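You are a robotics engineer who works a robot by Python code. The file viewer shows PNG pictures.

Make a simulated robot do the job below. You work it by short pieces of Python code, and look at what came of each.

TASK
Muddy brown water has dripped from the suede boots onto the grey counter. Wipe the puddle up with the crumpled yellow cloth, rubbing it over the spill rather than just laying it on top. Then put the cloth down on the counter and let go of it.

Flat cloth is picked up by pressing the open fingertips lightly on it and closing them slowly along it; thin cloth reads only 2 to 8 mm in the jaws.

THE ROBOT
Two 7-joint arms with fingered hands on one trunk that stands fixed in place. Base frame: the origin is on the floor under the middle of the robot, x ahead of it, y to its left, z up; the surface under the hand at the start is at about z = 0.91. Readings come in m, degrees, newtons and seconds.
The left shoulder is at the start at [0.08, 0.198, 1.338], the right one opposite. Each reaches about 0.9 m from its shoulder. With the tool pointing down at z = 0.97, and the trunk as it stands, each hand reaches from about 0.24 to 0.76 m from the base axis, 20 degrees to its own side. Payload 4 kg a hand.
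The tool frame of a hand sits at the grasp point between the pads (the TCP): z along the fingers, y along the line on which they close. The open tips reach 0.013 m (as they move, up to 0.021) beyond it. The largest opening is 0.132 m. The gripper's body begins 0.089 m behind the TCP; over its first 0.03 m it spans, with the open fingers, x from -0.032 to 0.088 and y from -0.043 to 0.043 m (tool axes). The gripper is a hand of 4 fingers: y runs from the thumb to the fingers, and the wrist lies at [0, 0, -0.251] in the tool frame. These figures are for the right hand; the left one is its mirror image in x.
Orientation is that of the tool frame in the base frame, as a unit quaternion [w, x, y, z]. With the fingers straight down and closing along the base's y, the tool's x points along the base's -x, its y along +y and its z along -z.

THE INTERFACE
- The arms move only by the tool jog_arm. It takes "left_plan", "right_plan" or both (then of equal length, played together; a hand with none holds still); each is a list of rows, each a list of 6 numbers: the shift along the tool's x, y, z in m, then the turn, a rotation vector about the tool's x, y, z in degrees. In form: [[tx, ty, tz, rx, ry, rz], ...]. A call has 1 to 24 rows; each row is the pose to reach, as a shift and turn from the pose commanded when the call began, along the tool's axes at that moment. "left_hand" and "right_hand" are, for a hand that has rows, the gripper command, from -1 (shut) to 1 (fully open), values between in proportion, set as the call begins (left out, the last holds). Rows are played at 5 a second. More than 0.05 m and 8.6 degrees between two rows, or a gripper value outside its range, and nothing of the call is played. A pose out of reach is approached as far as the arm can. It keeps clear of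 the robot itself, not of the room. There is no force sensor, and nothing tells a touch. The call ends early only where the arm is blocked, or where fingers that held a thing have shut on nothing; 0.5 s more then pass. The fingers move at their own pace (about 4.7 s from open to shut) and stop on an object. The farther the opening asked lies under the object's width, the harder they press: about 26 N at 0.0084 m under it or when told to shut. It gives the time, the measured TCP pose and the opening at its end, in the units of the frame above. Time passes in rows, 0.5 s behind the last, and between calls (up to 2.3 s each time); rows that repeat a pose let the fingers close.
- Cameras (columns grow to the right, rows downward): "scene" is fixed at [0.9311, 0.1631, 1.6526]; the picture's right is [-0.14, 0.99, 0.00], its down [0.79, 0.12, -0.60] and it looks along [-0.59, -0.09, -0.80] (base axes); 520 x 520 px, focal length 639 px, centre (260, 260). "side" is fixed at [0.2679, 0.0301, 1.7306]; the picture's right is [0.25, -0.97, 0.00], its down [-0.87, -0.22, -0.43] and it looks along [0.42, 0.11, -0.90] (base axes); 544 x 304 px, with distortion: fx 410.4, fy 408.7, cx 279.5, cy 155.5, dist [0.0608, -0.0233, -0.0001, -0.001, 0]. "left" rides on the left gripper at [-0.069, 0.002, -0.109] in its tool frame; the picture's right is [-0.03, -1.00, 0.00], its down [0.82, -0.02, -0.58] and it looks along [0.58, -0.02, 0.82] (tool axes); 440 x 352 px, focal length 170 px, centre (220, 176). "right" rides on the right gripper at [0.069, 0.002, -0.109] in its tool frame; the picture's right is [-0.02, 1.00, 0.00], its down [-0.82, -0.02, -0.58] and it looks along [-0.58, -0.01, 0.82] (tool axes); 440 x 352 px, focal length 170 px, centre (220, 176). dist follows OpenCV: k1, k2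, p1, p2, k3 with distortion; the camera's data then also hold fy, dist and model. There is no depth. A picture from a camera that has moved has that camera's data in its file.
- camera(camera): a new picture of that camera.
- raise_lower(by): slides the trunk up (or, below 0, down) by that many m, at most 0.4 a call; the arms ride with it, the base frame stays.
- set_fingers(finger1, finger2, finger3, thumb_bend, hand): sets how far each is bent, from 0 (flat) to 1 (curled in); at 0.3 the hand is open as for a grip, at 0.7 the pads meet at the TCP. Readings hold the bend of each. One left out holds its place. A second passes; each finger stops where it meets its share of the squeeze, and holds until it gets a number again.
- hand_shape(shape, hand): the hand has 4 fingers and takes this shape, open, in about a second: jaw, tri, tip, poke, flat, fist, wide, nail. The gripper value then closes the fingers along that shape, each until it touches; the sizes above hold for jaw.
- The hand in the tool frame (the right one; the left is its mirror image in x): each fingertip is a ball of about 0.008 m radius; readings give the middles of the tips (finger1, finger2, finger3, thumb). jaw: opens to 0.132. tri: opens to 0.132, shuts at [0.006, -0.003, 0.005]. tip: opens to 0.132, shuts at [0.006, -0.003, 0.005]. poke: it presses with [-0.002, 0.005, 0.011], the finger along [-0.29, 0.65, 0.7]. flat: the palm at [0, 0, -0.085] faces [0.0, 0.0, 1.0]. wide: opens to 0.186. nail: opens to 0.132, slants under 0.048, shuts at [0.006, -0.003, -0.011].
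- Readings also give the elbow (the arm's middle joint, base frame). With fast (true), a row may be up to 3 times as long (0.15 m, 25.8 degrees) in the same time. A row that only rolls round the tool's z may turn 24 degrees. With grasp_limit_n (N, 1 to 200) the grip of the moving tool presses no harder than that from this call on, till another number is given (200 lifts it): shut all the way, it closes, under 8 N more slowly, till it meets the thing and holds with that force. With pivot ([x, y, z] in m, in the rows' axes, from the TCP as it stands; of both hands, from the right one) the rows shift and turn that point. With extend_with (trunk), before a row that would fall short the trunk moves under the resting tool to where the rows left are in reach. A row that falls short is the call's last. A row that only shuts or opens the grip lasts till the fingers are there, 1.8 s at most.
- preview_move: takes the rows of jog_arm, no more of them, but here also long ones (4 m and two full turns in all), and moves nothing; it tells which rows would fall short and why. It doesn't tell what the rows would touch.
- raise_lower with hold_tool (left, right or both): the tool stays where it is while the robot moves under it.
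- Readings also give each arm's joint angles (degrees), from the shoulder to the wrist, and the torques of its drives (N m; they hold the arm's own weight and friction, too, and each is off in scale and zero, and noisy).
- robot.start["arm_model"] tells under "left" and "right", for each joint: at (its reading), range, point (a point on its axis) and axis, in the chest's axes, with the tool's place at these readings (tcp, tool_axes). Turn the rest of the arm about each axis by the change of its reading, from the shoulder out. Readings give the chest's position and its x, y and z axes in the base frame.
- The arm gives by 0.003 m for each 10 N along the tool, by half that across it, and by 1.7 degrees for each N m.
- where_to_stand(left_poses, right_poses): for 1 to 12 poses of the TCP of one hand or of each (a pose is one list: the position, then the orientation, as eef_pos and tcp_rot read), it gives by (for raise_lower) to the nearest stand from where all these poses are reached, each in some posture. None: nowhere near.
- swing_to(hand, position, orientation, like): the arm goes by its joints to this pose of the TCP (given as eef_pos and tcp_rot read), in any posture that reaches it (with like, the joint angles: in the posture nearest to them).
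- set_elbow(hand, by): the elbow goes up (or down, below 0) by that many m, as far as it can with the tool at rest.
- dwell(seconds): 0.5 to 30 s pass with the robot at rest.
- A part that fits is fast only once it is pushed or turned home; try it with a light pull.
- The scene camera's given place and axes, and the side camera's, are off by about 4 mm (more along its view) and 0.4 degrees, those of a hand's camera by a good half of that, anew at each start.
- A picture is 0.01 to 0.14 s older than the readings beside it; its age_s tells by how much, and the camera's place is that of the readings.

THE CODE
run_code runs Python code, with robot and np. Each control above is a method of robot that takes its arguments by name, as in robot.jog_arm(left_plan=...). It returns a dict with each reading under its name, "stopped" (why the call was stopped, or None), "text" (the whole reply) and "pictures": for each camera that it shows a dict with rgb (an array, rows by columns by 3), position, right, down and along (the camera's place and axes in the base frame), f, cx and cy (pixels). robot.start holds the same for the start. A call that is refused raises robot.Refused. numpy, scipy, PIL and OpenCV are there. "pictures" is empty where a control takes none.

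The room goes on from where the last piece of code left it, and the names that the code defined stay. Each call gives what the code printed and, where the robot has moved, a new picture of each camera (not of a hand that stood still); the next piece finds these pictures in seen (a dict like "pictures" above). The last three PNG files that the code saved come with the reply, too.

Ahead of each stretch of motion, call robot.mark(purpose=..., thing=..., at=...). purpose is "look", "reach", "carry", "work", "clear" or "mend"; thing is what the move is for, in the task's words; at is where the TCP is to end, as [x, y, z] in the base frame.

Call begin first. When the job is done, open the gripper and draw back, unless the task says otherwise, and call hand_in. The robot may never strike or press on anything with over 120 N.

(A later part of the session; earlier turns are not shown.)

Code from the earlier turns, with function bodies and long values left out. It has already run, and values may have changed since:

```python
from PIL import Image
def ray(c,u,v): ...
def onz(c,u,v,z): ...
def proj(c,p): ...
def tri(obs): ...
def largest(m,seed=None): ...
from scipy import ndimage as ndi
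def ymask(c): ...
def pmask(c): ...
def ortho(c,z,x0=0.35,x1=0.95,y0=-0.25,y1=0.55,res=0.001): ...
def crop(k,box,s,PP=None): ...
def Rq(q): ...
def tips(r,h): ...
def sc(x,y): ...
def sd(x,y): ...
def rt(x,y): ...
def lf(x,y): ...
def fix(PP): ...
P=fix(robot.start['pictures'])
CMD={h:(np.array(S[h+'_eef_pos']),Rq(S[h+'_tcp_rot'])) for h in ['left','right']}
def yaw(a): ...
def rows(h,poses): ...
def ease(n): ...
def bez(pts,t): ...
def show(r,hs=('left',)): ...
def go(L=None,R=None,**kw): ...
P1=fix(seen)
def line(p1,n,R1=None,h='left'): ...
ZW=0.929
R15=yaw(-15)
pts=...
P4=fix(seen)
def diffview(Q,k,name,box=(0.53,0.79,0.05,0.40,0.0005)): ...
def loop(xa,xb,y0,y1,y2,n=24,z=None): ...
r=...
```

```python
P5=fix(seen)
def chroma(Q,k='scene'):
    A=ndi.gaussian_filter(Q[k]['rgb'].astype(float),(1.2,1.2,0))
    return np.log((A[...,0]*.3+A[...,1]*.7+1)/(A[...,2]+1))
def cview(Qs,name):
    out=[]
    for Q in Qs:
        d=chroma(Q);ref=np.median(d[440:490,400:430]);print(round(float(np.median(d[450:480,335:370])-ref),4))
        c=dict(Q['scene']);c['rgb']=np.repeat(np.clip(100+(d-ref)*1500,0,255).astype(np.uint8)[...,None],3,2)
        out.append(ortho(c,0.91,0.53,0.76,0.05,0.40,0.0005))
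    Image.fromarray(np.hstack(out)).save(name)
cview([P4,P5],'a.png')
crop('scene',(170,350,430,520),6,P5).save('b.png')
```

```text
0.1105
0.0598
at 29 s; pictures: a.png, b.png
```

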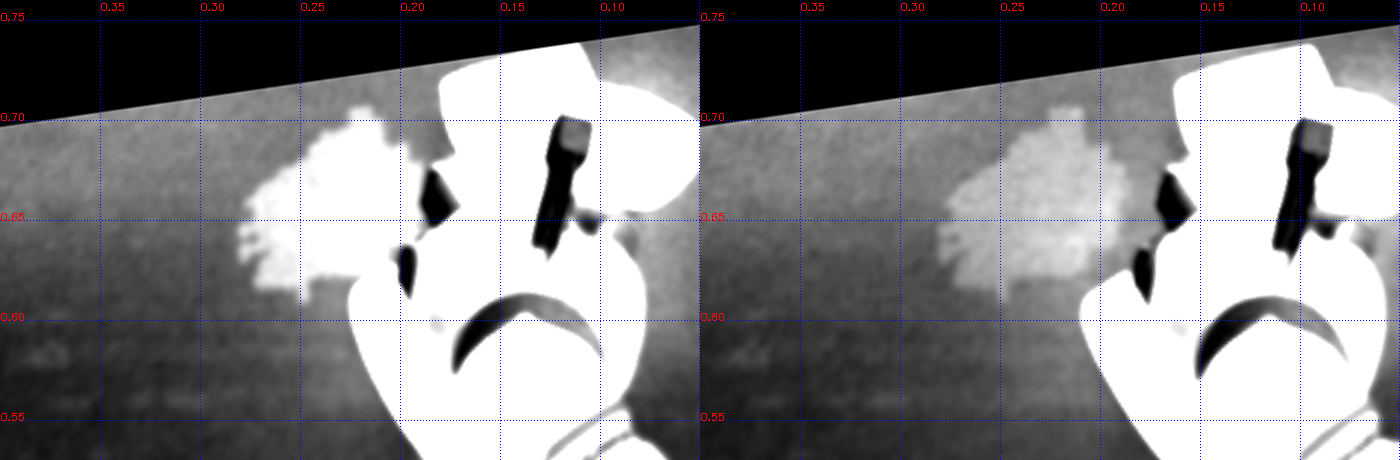

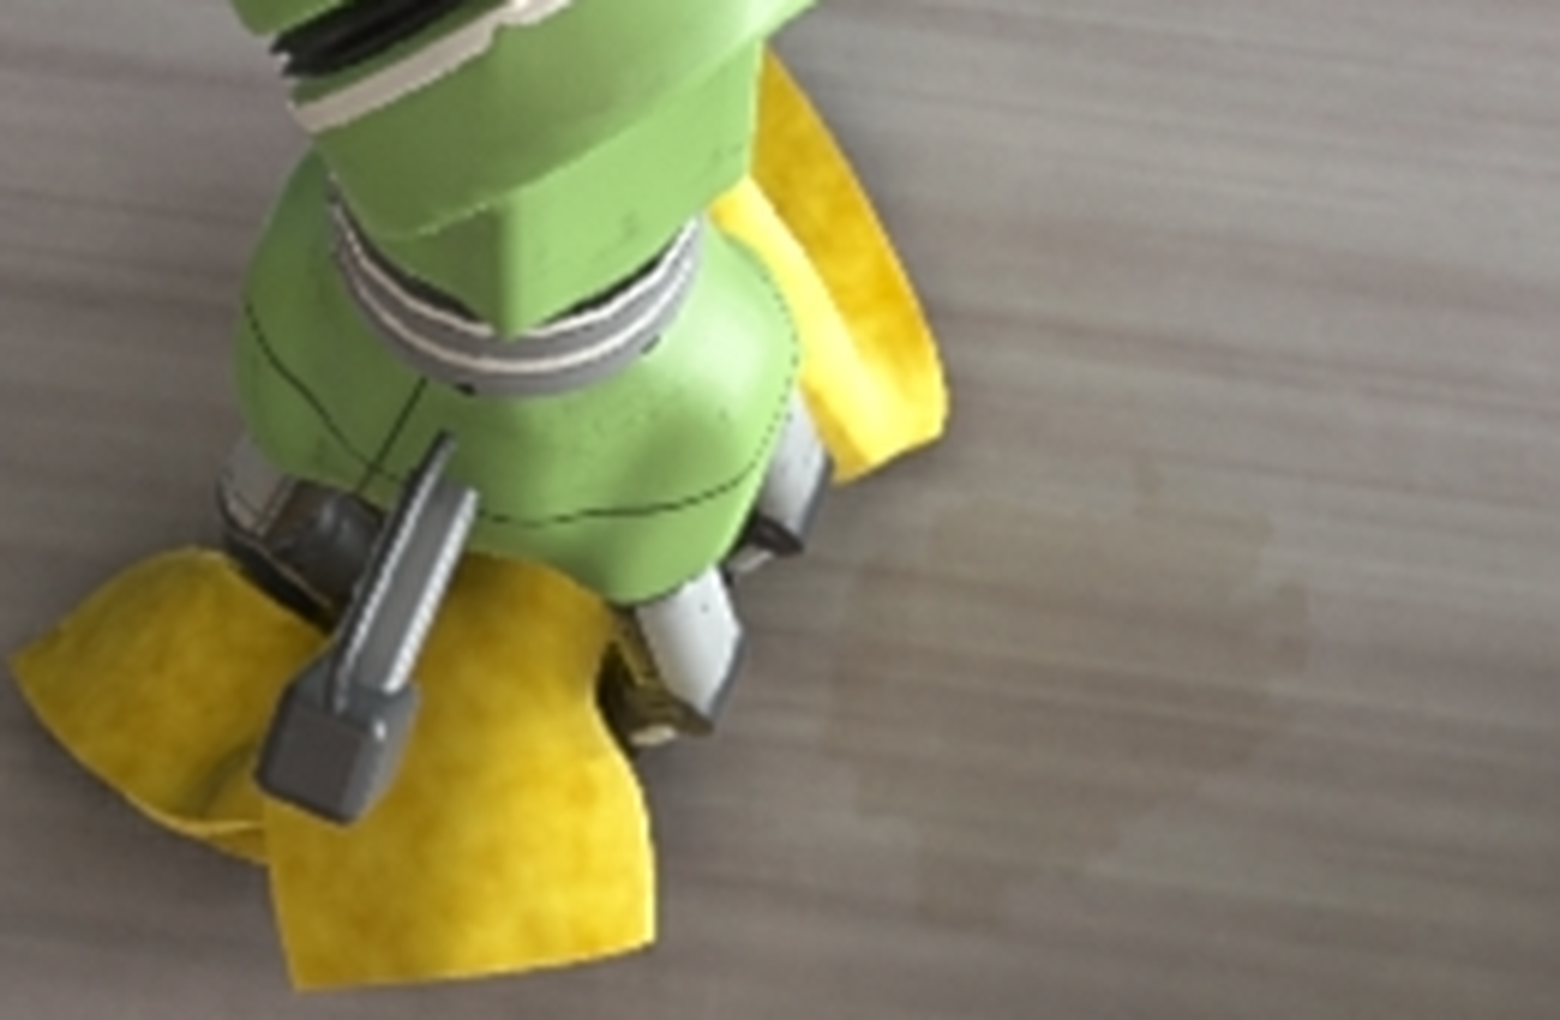

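```python
robot.mark(purpose='work',thing='puddle of muddy water',at=[0.66,0.125,ZW])
r=go(loop(0.684,0.632,0.125,0.290,0.175));show(r)
if not r['stopped']:
    r=go(loop(0.672,0.645,0.175,0.290,0.125));show(r)
P6=fix(robot.camera(camera='scene')['pictures'])
cview([P5,P6],'a.png')
crop('scene',(170,350,430,520),6,P6).save('b.png')
```

```text
t 34.6 stopped None
  left eef_pos [0.6585, 0.1759, 0.9343]
  left tcp_rot [-0.002, 0.129, 0.992, 0.001]
  left grip_width 0.0075
  left bend [0.69, 0.67, 0.68, 0.68]
  left fingertips [[-0.0183, 0.0104, 0.0048], [0.0176, 0.015, 0.0049], [0.0181, -0.0117, 0.0049], [-0.0174, -0.0121, 0.0051]]
  left joint angles [-2.1, 35.6, 45.7, 13.1, 38.5, -115.7, 115.9]
  left joint torques [1.24, 16.82, 11.58, 7.93, 0.46, 0.66, -0.08]
  chest [0.0037, 0.0001, 1.327]
t 40.0 stopped None
  left eef_pos [0.6584, 0.1251, 0.9345]
  left tcp_rot [0.001, 0.128, 0.992, 0.001]
  left grip_width 0.0076
  left bend [0.69, 0.67, 0.68, 0.68]
  left fingertips [[-0.0183, 0.0104, 0.0048], [0.0176, 0.015, 0.0049], [0.0181, -0.0117, 0.0049], [-0.0174, -0.0121, 0.0051]]
  left joint angles [-7.1, 37.3, 42.1, 15.5, 38.8, -116.4, 121.2]
  left joint torques [0.17, 18.08, 12.37, 8.92, 0.57, 0.67, 0.0]
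  chest [0.0035, 0.0002, 1.3265]
0.0598
0.0302
at 40 s; pictures: scene, side, a.png, b.png
```

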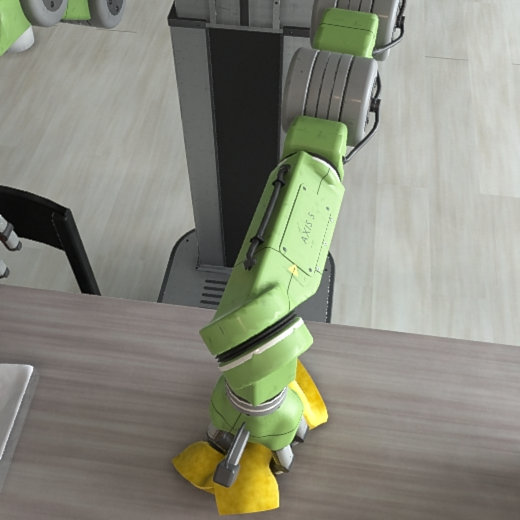

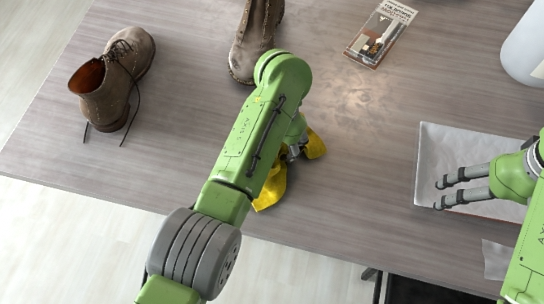

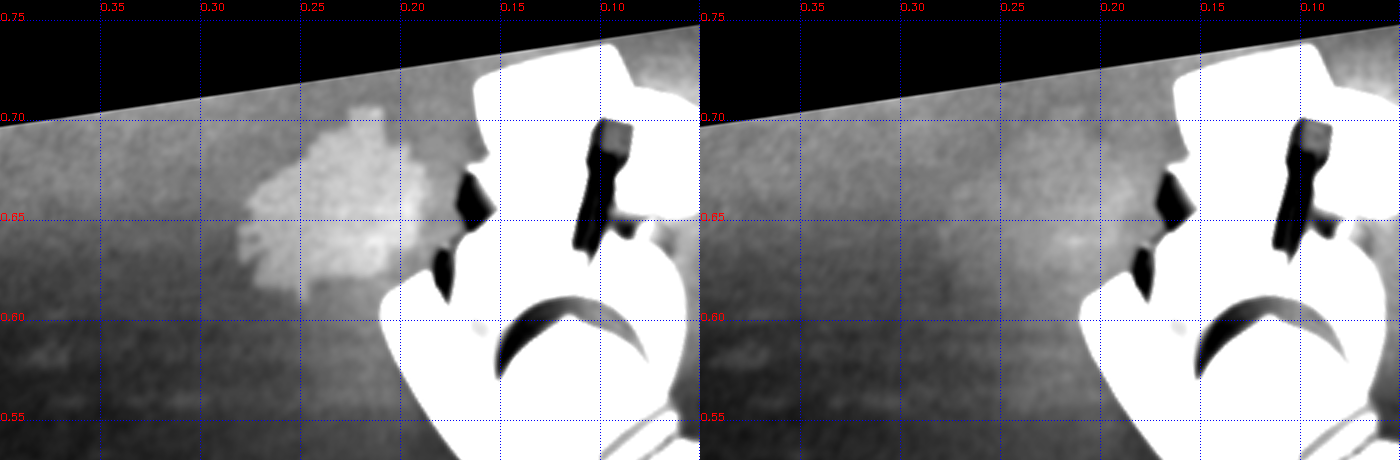

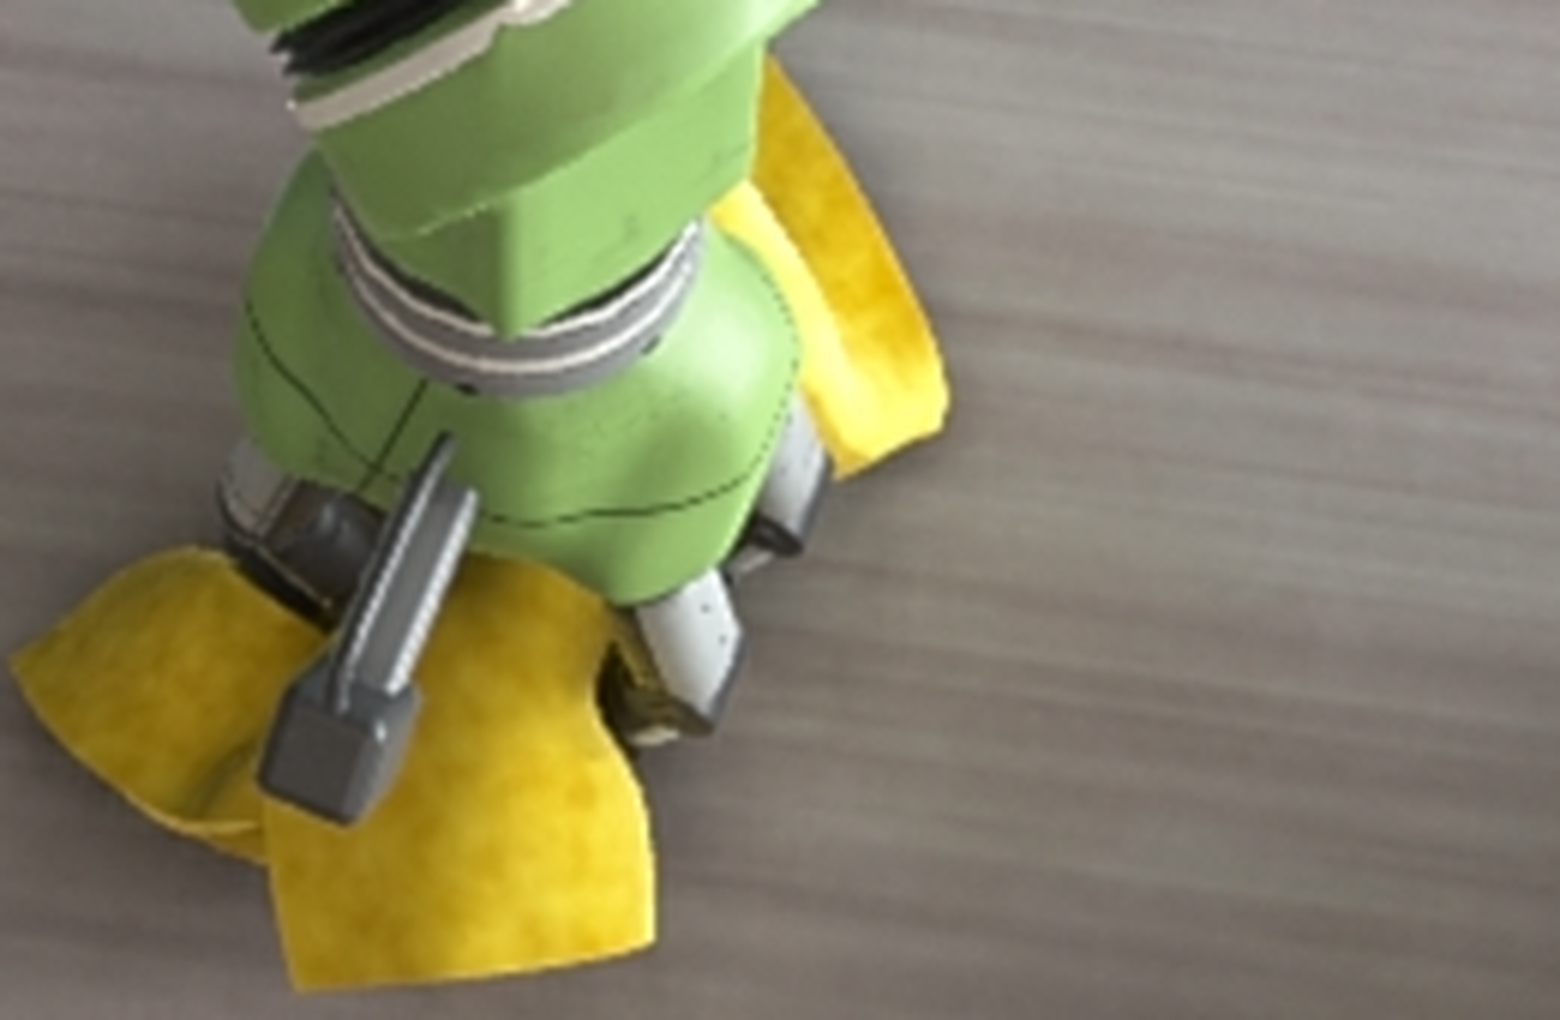

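```python
end=np.array([0.65,0.005,0.940])
robot.mark(purpose='carry',thing='crumpled yellow cloth',at=end.tolist())
p0=CMD['left'][0]
L=[(bez([p0,p0+[0,-0.01,0.065],end+[0,0.005,0.06],end],t),yaw(-15-15*t)) for t in ease(12)]
r=go(L);show(r)
P7=fix(robot.camera(camera='scene')['pictures'])
cview([P1,P7],'a.png')
crop('scene',(170,350,430,520),6,P7).save('b.png')
```

```text
t 42.9 stopped None
  left eef_pos [0.6496, 0.0038, 0.9431]
  left tcp_rot [0.001, 0.258, 0.966, 0.0]
  left grip_width 0.0075
  left bend [0.69, 0.67, 0.68, 0.68]
  left fingertips [[-0.0183, 0.0104, 0.0048], [0.0176, 0.015, 0.0049], [0.0181, -0.0117, 0.0049], [-0.0192, -0.011, 0.0045]]
  left joint angles [-18.9, 44.5, 32.9, 17.7, 38.8, -116.4, 117.9]
  left joint torques [1.43, 21.73, 14.57, 9.62, 0.28, -0.01, -0.37]
  chest [0.0046, -0.0004, 1.3256]
1.1951
0.0165
at 43 s; pictures: scene, left, side, a.png, b.png
```

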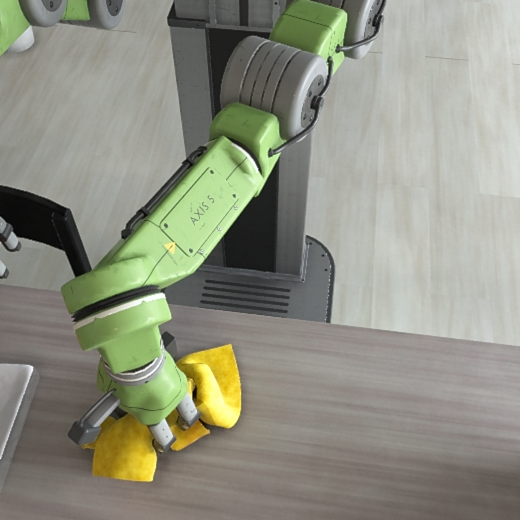

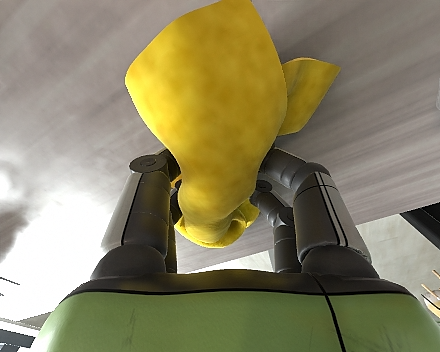

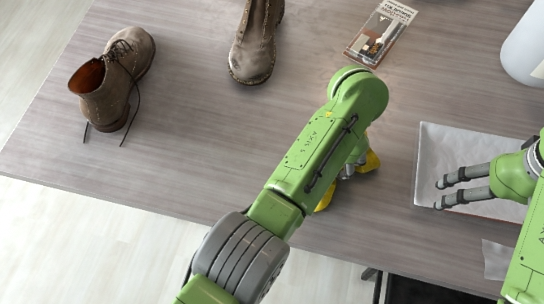

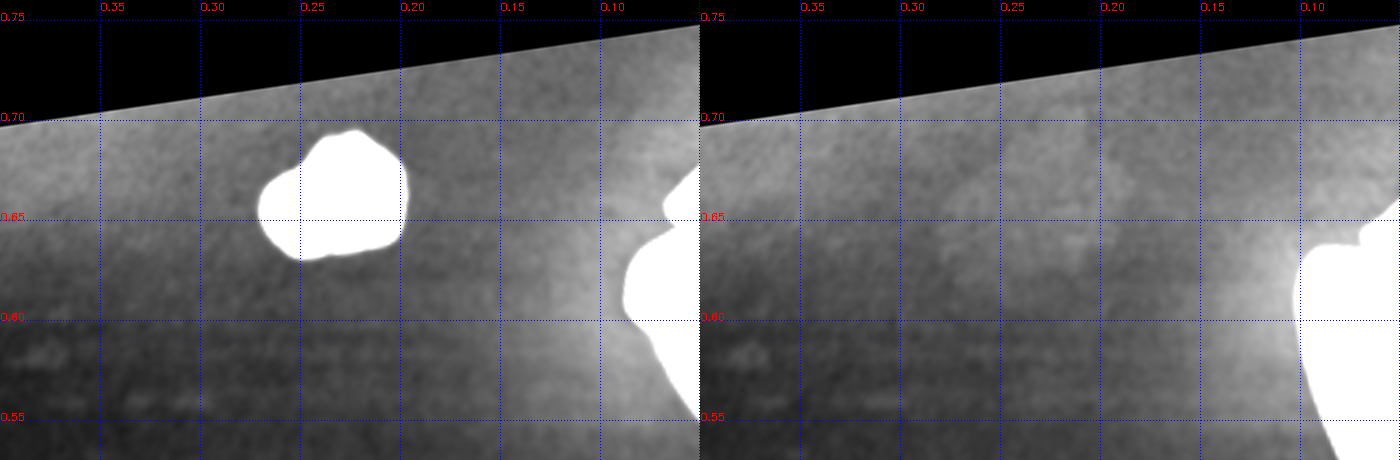

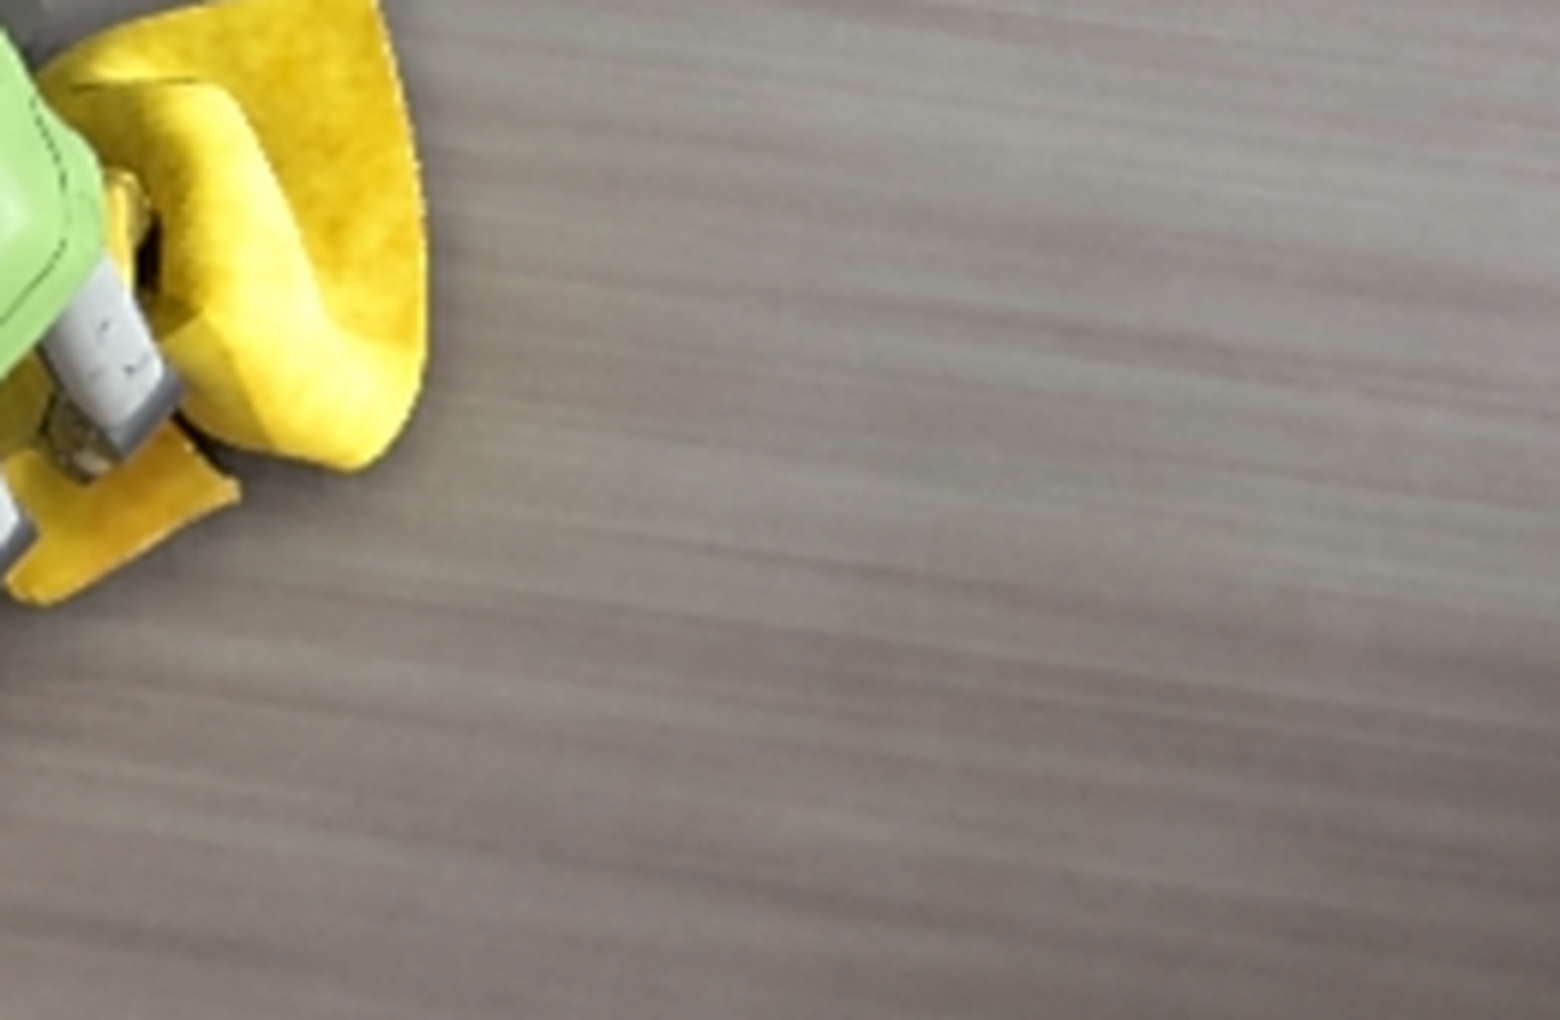

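```python
end=np.array([0.615,0.06,1.075])
robot.mark(purpose='clear',thing='crumpled yellow cloth',at=end.tolist())
r=go([CMD['left']],left_hand=1);show(r)
if r['left_grip_width']>0.11:
    p0=CMD['left'][0]
    L=[(bez([p0,p0+[0,0,0.08],p0+[0,0.005,0.12],end],t),CMD['left'][1]) for t in ease(9)]
    r=go(L);show(r)
```

```text
t 44.1 stopped None
  left eef_pos [0.6502, 0.0033, 0.9431]
  left tcp_rot [0.001, 0.26, 0.966, 0.001]
  left grip_width 0.1313
  left bend [0.29, 0.3, 0.3, 0.3]
  left fingertips [[-0.0181, 0.0749, 0.0049], [0.0179, 0.0741, 0.0042], [0.0186, -0.0738, 0.0047], [-0.0186, -0.0741, 0.0051]]
  left joint angles [-18.9, 44.9, 32.6, 17.5, 38.8, -116.3, 117.6]
  left joint torques [1.37, 21.91, 14.28, 10.06, 0.12, 0.04, -0.12]
  chest [0.0047, -0.0004, 1.3255]
t 46.5 stopped None
  left eef_pos [0.6137, 0.0593, 1.0773]
  left tcp_rot [0.002, 0.26, 0.966, 0.0]
  left grip_width 0.1302
  left bend [0.29, 0.3, 0.3, 0.31]
  left fingertips [[-0.0181, 0.0749, 0.0049], [0.0179, 0.0741, 0.0042], [0.0186, -0.0738, 0.0047], [-0.0189, -0.0739, 0.0045]]
  left joint angles [-14.6, 32.4, 67.3, 12.5, 58.6, -146.0, 133.1]
  left joint torques [0.99, 19.95, 13.02, 9.01, 0.17, -0.12, -0.12]
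  chest [0.0038, -0.001, 1.3268]
at 46 s; pictures: scene, left, side
```

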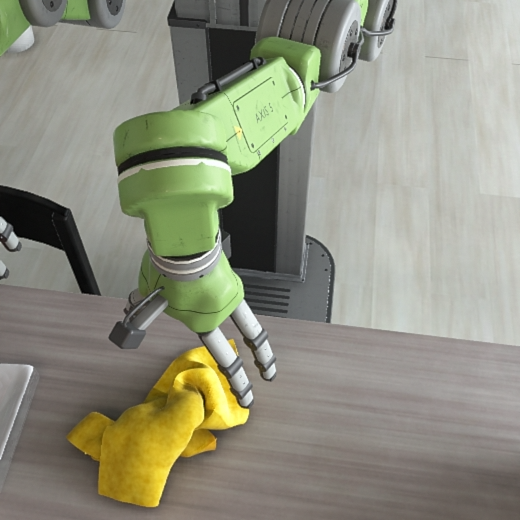

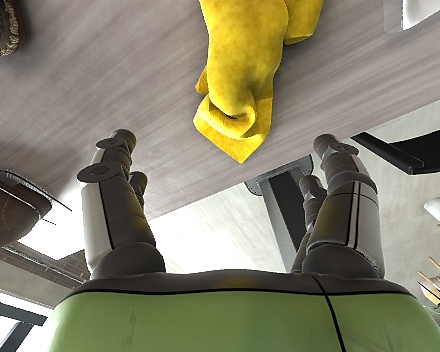

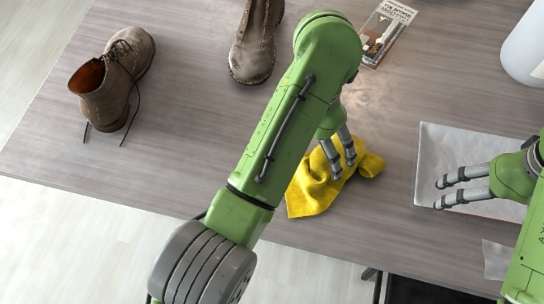

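Request:
hand_in()

```text
Handed in.
```

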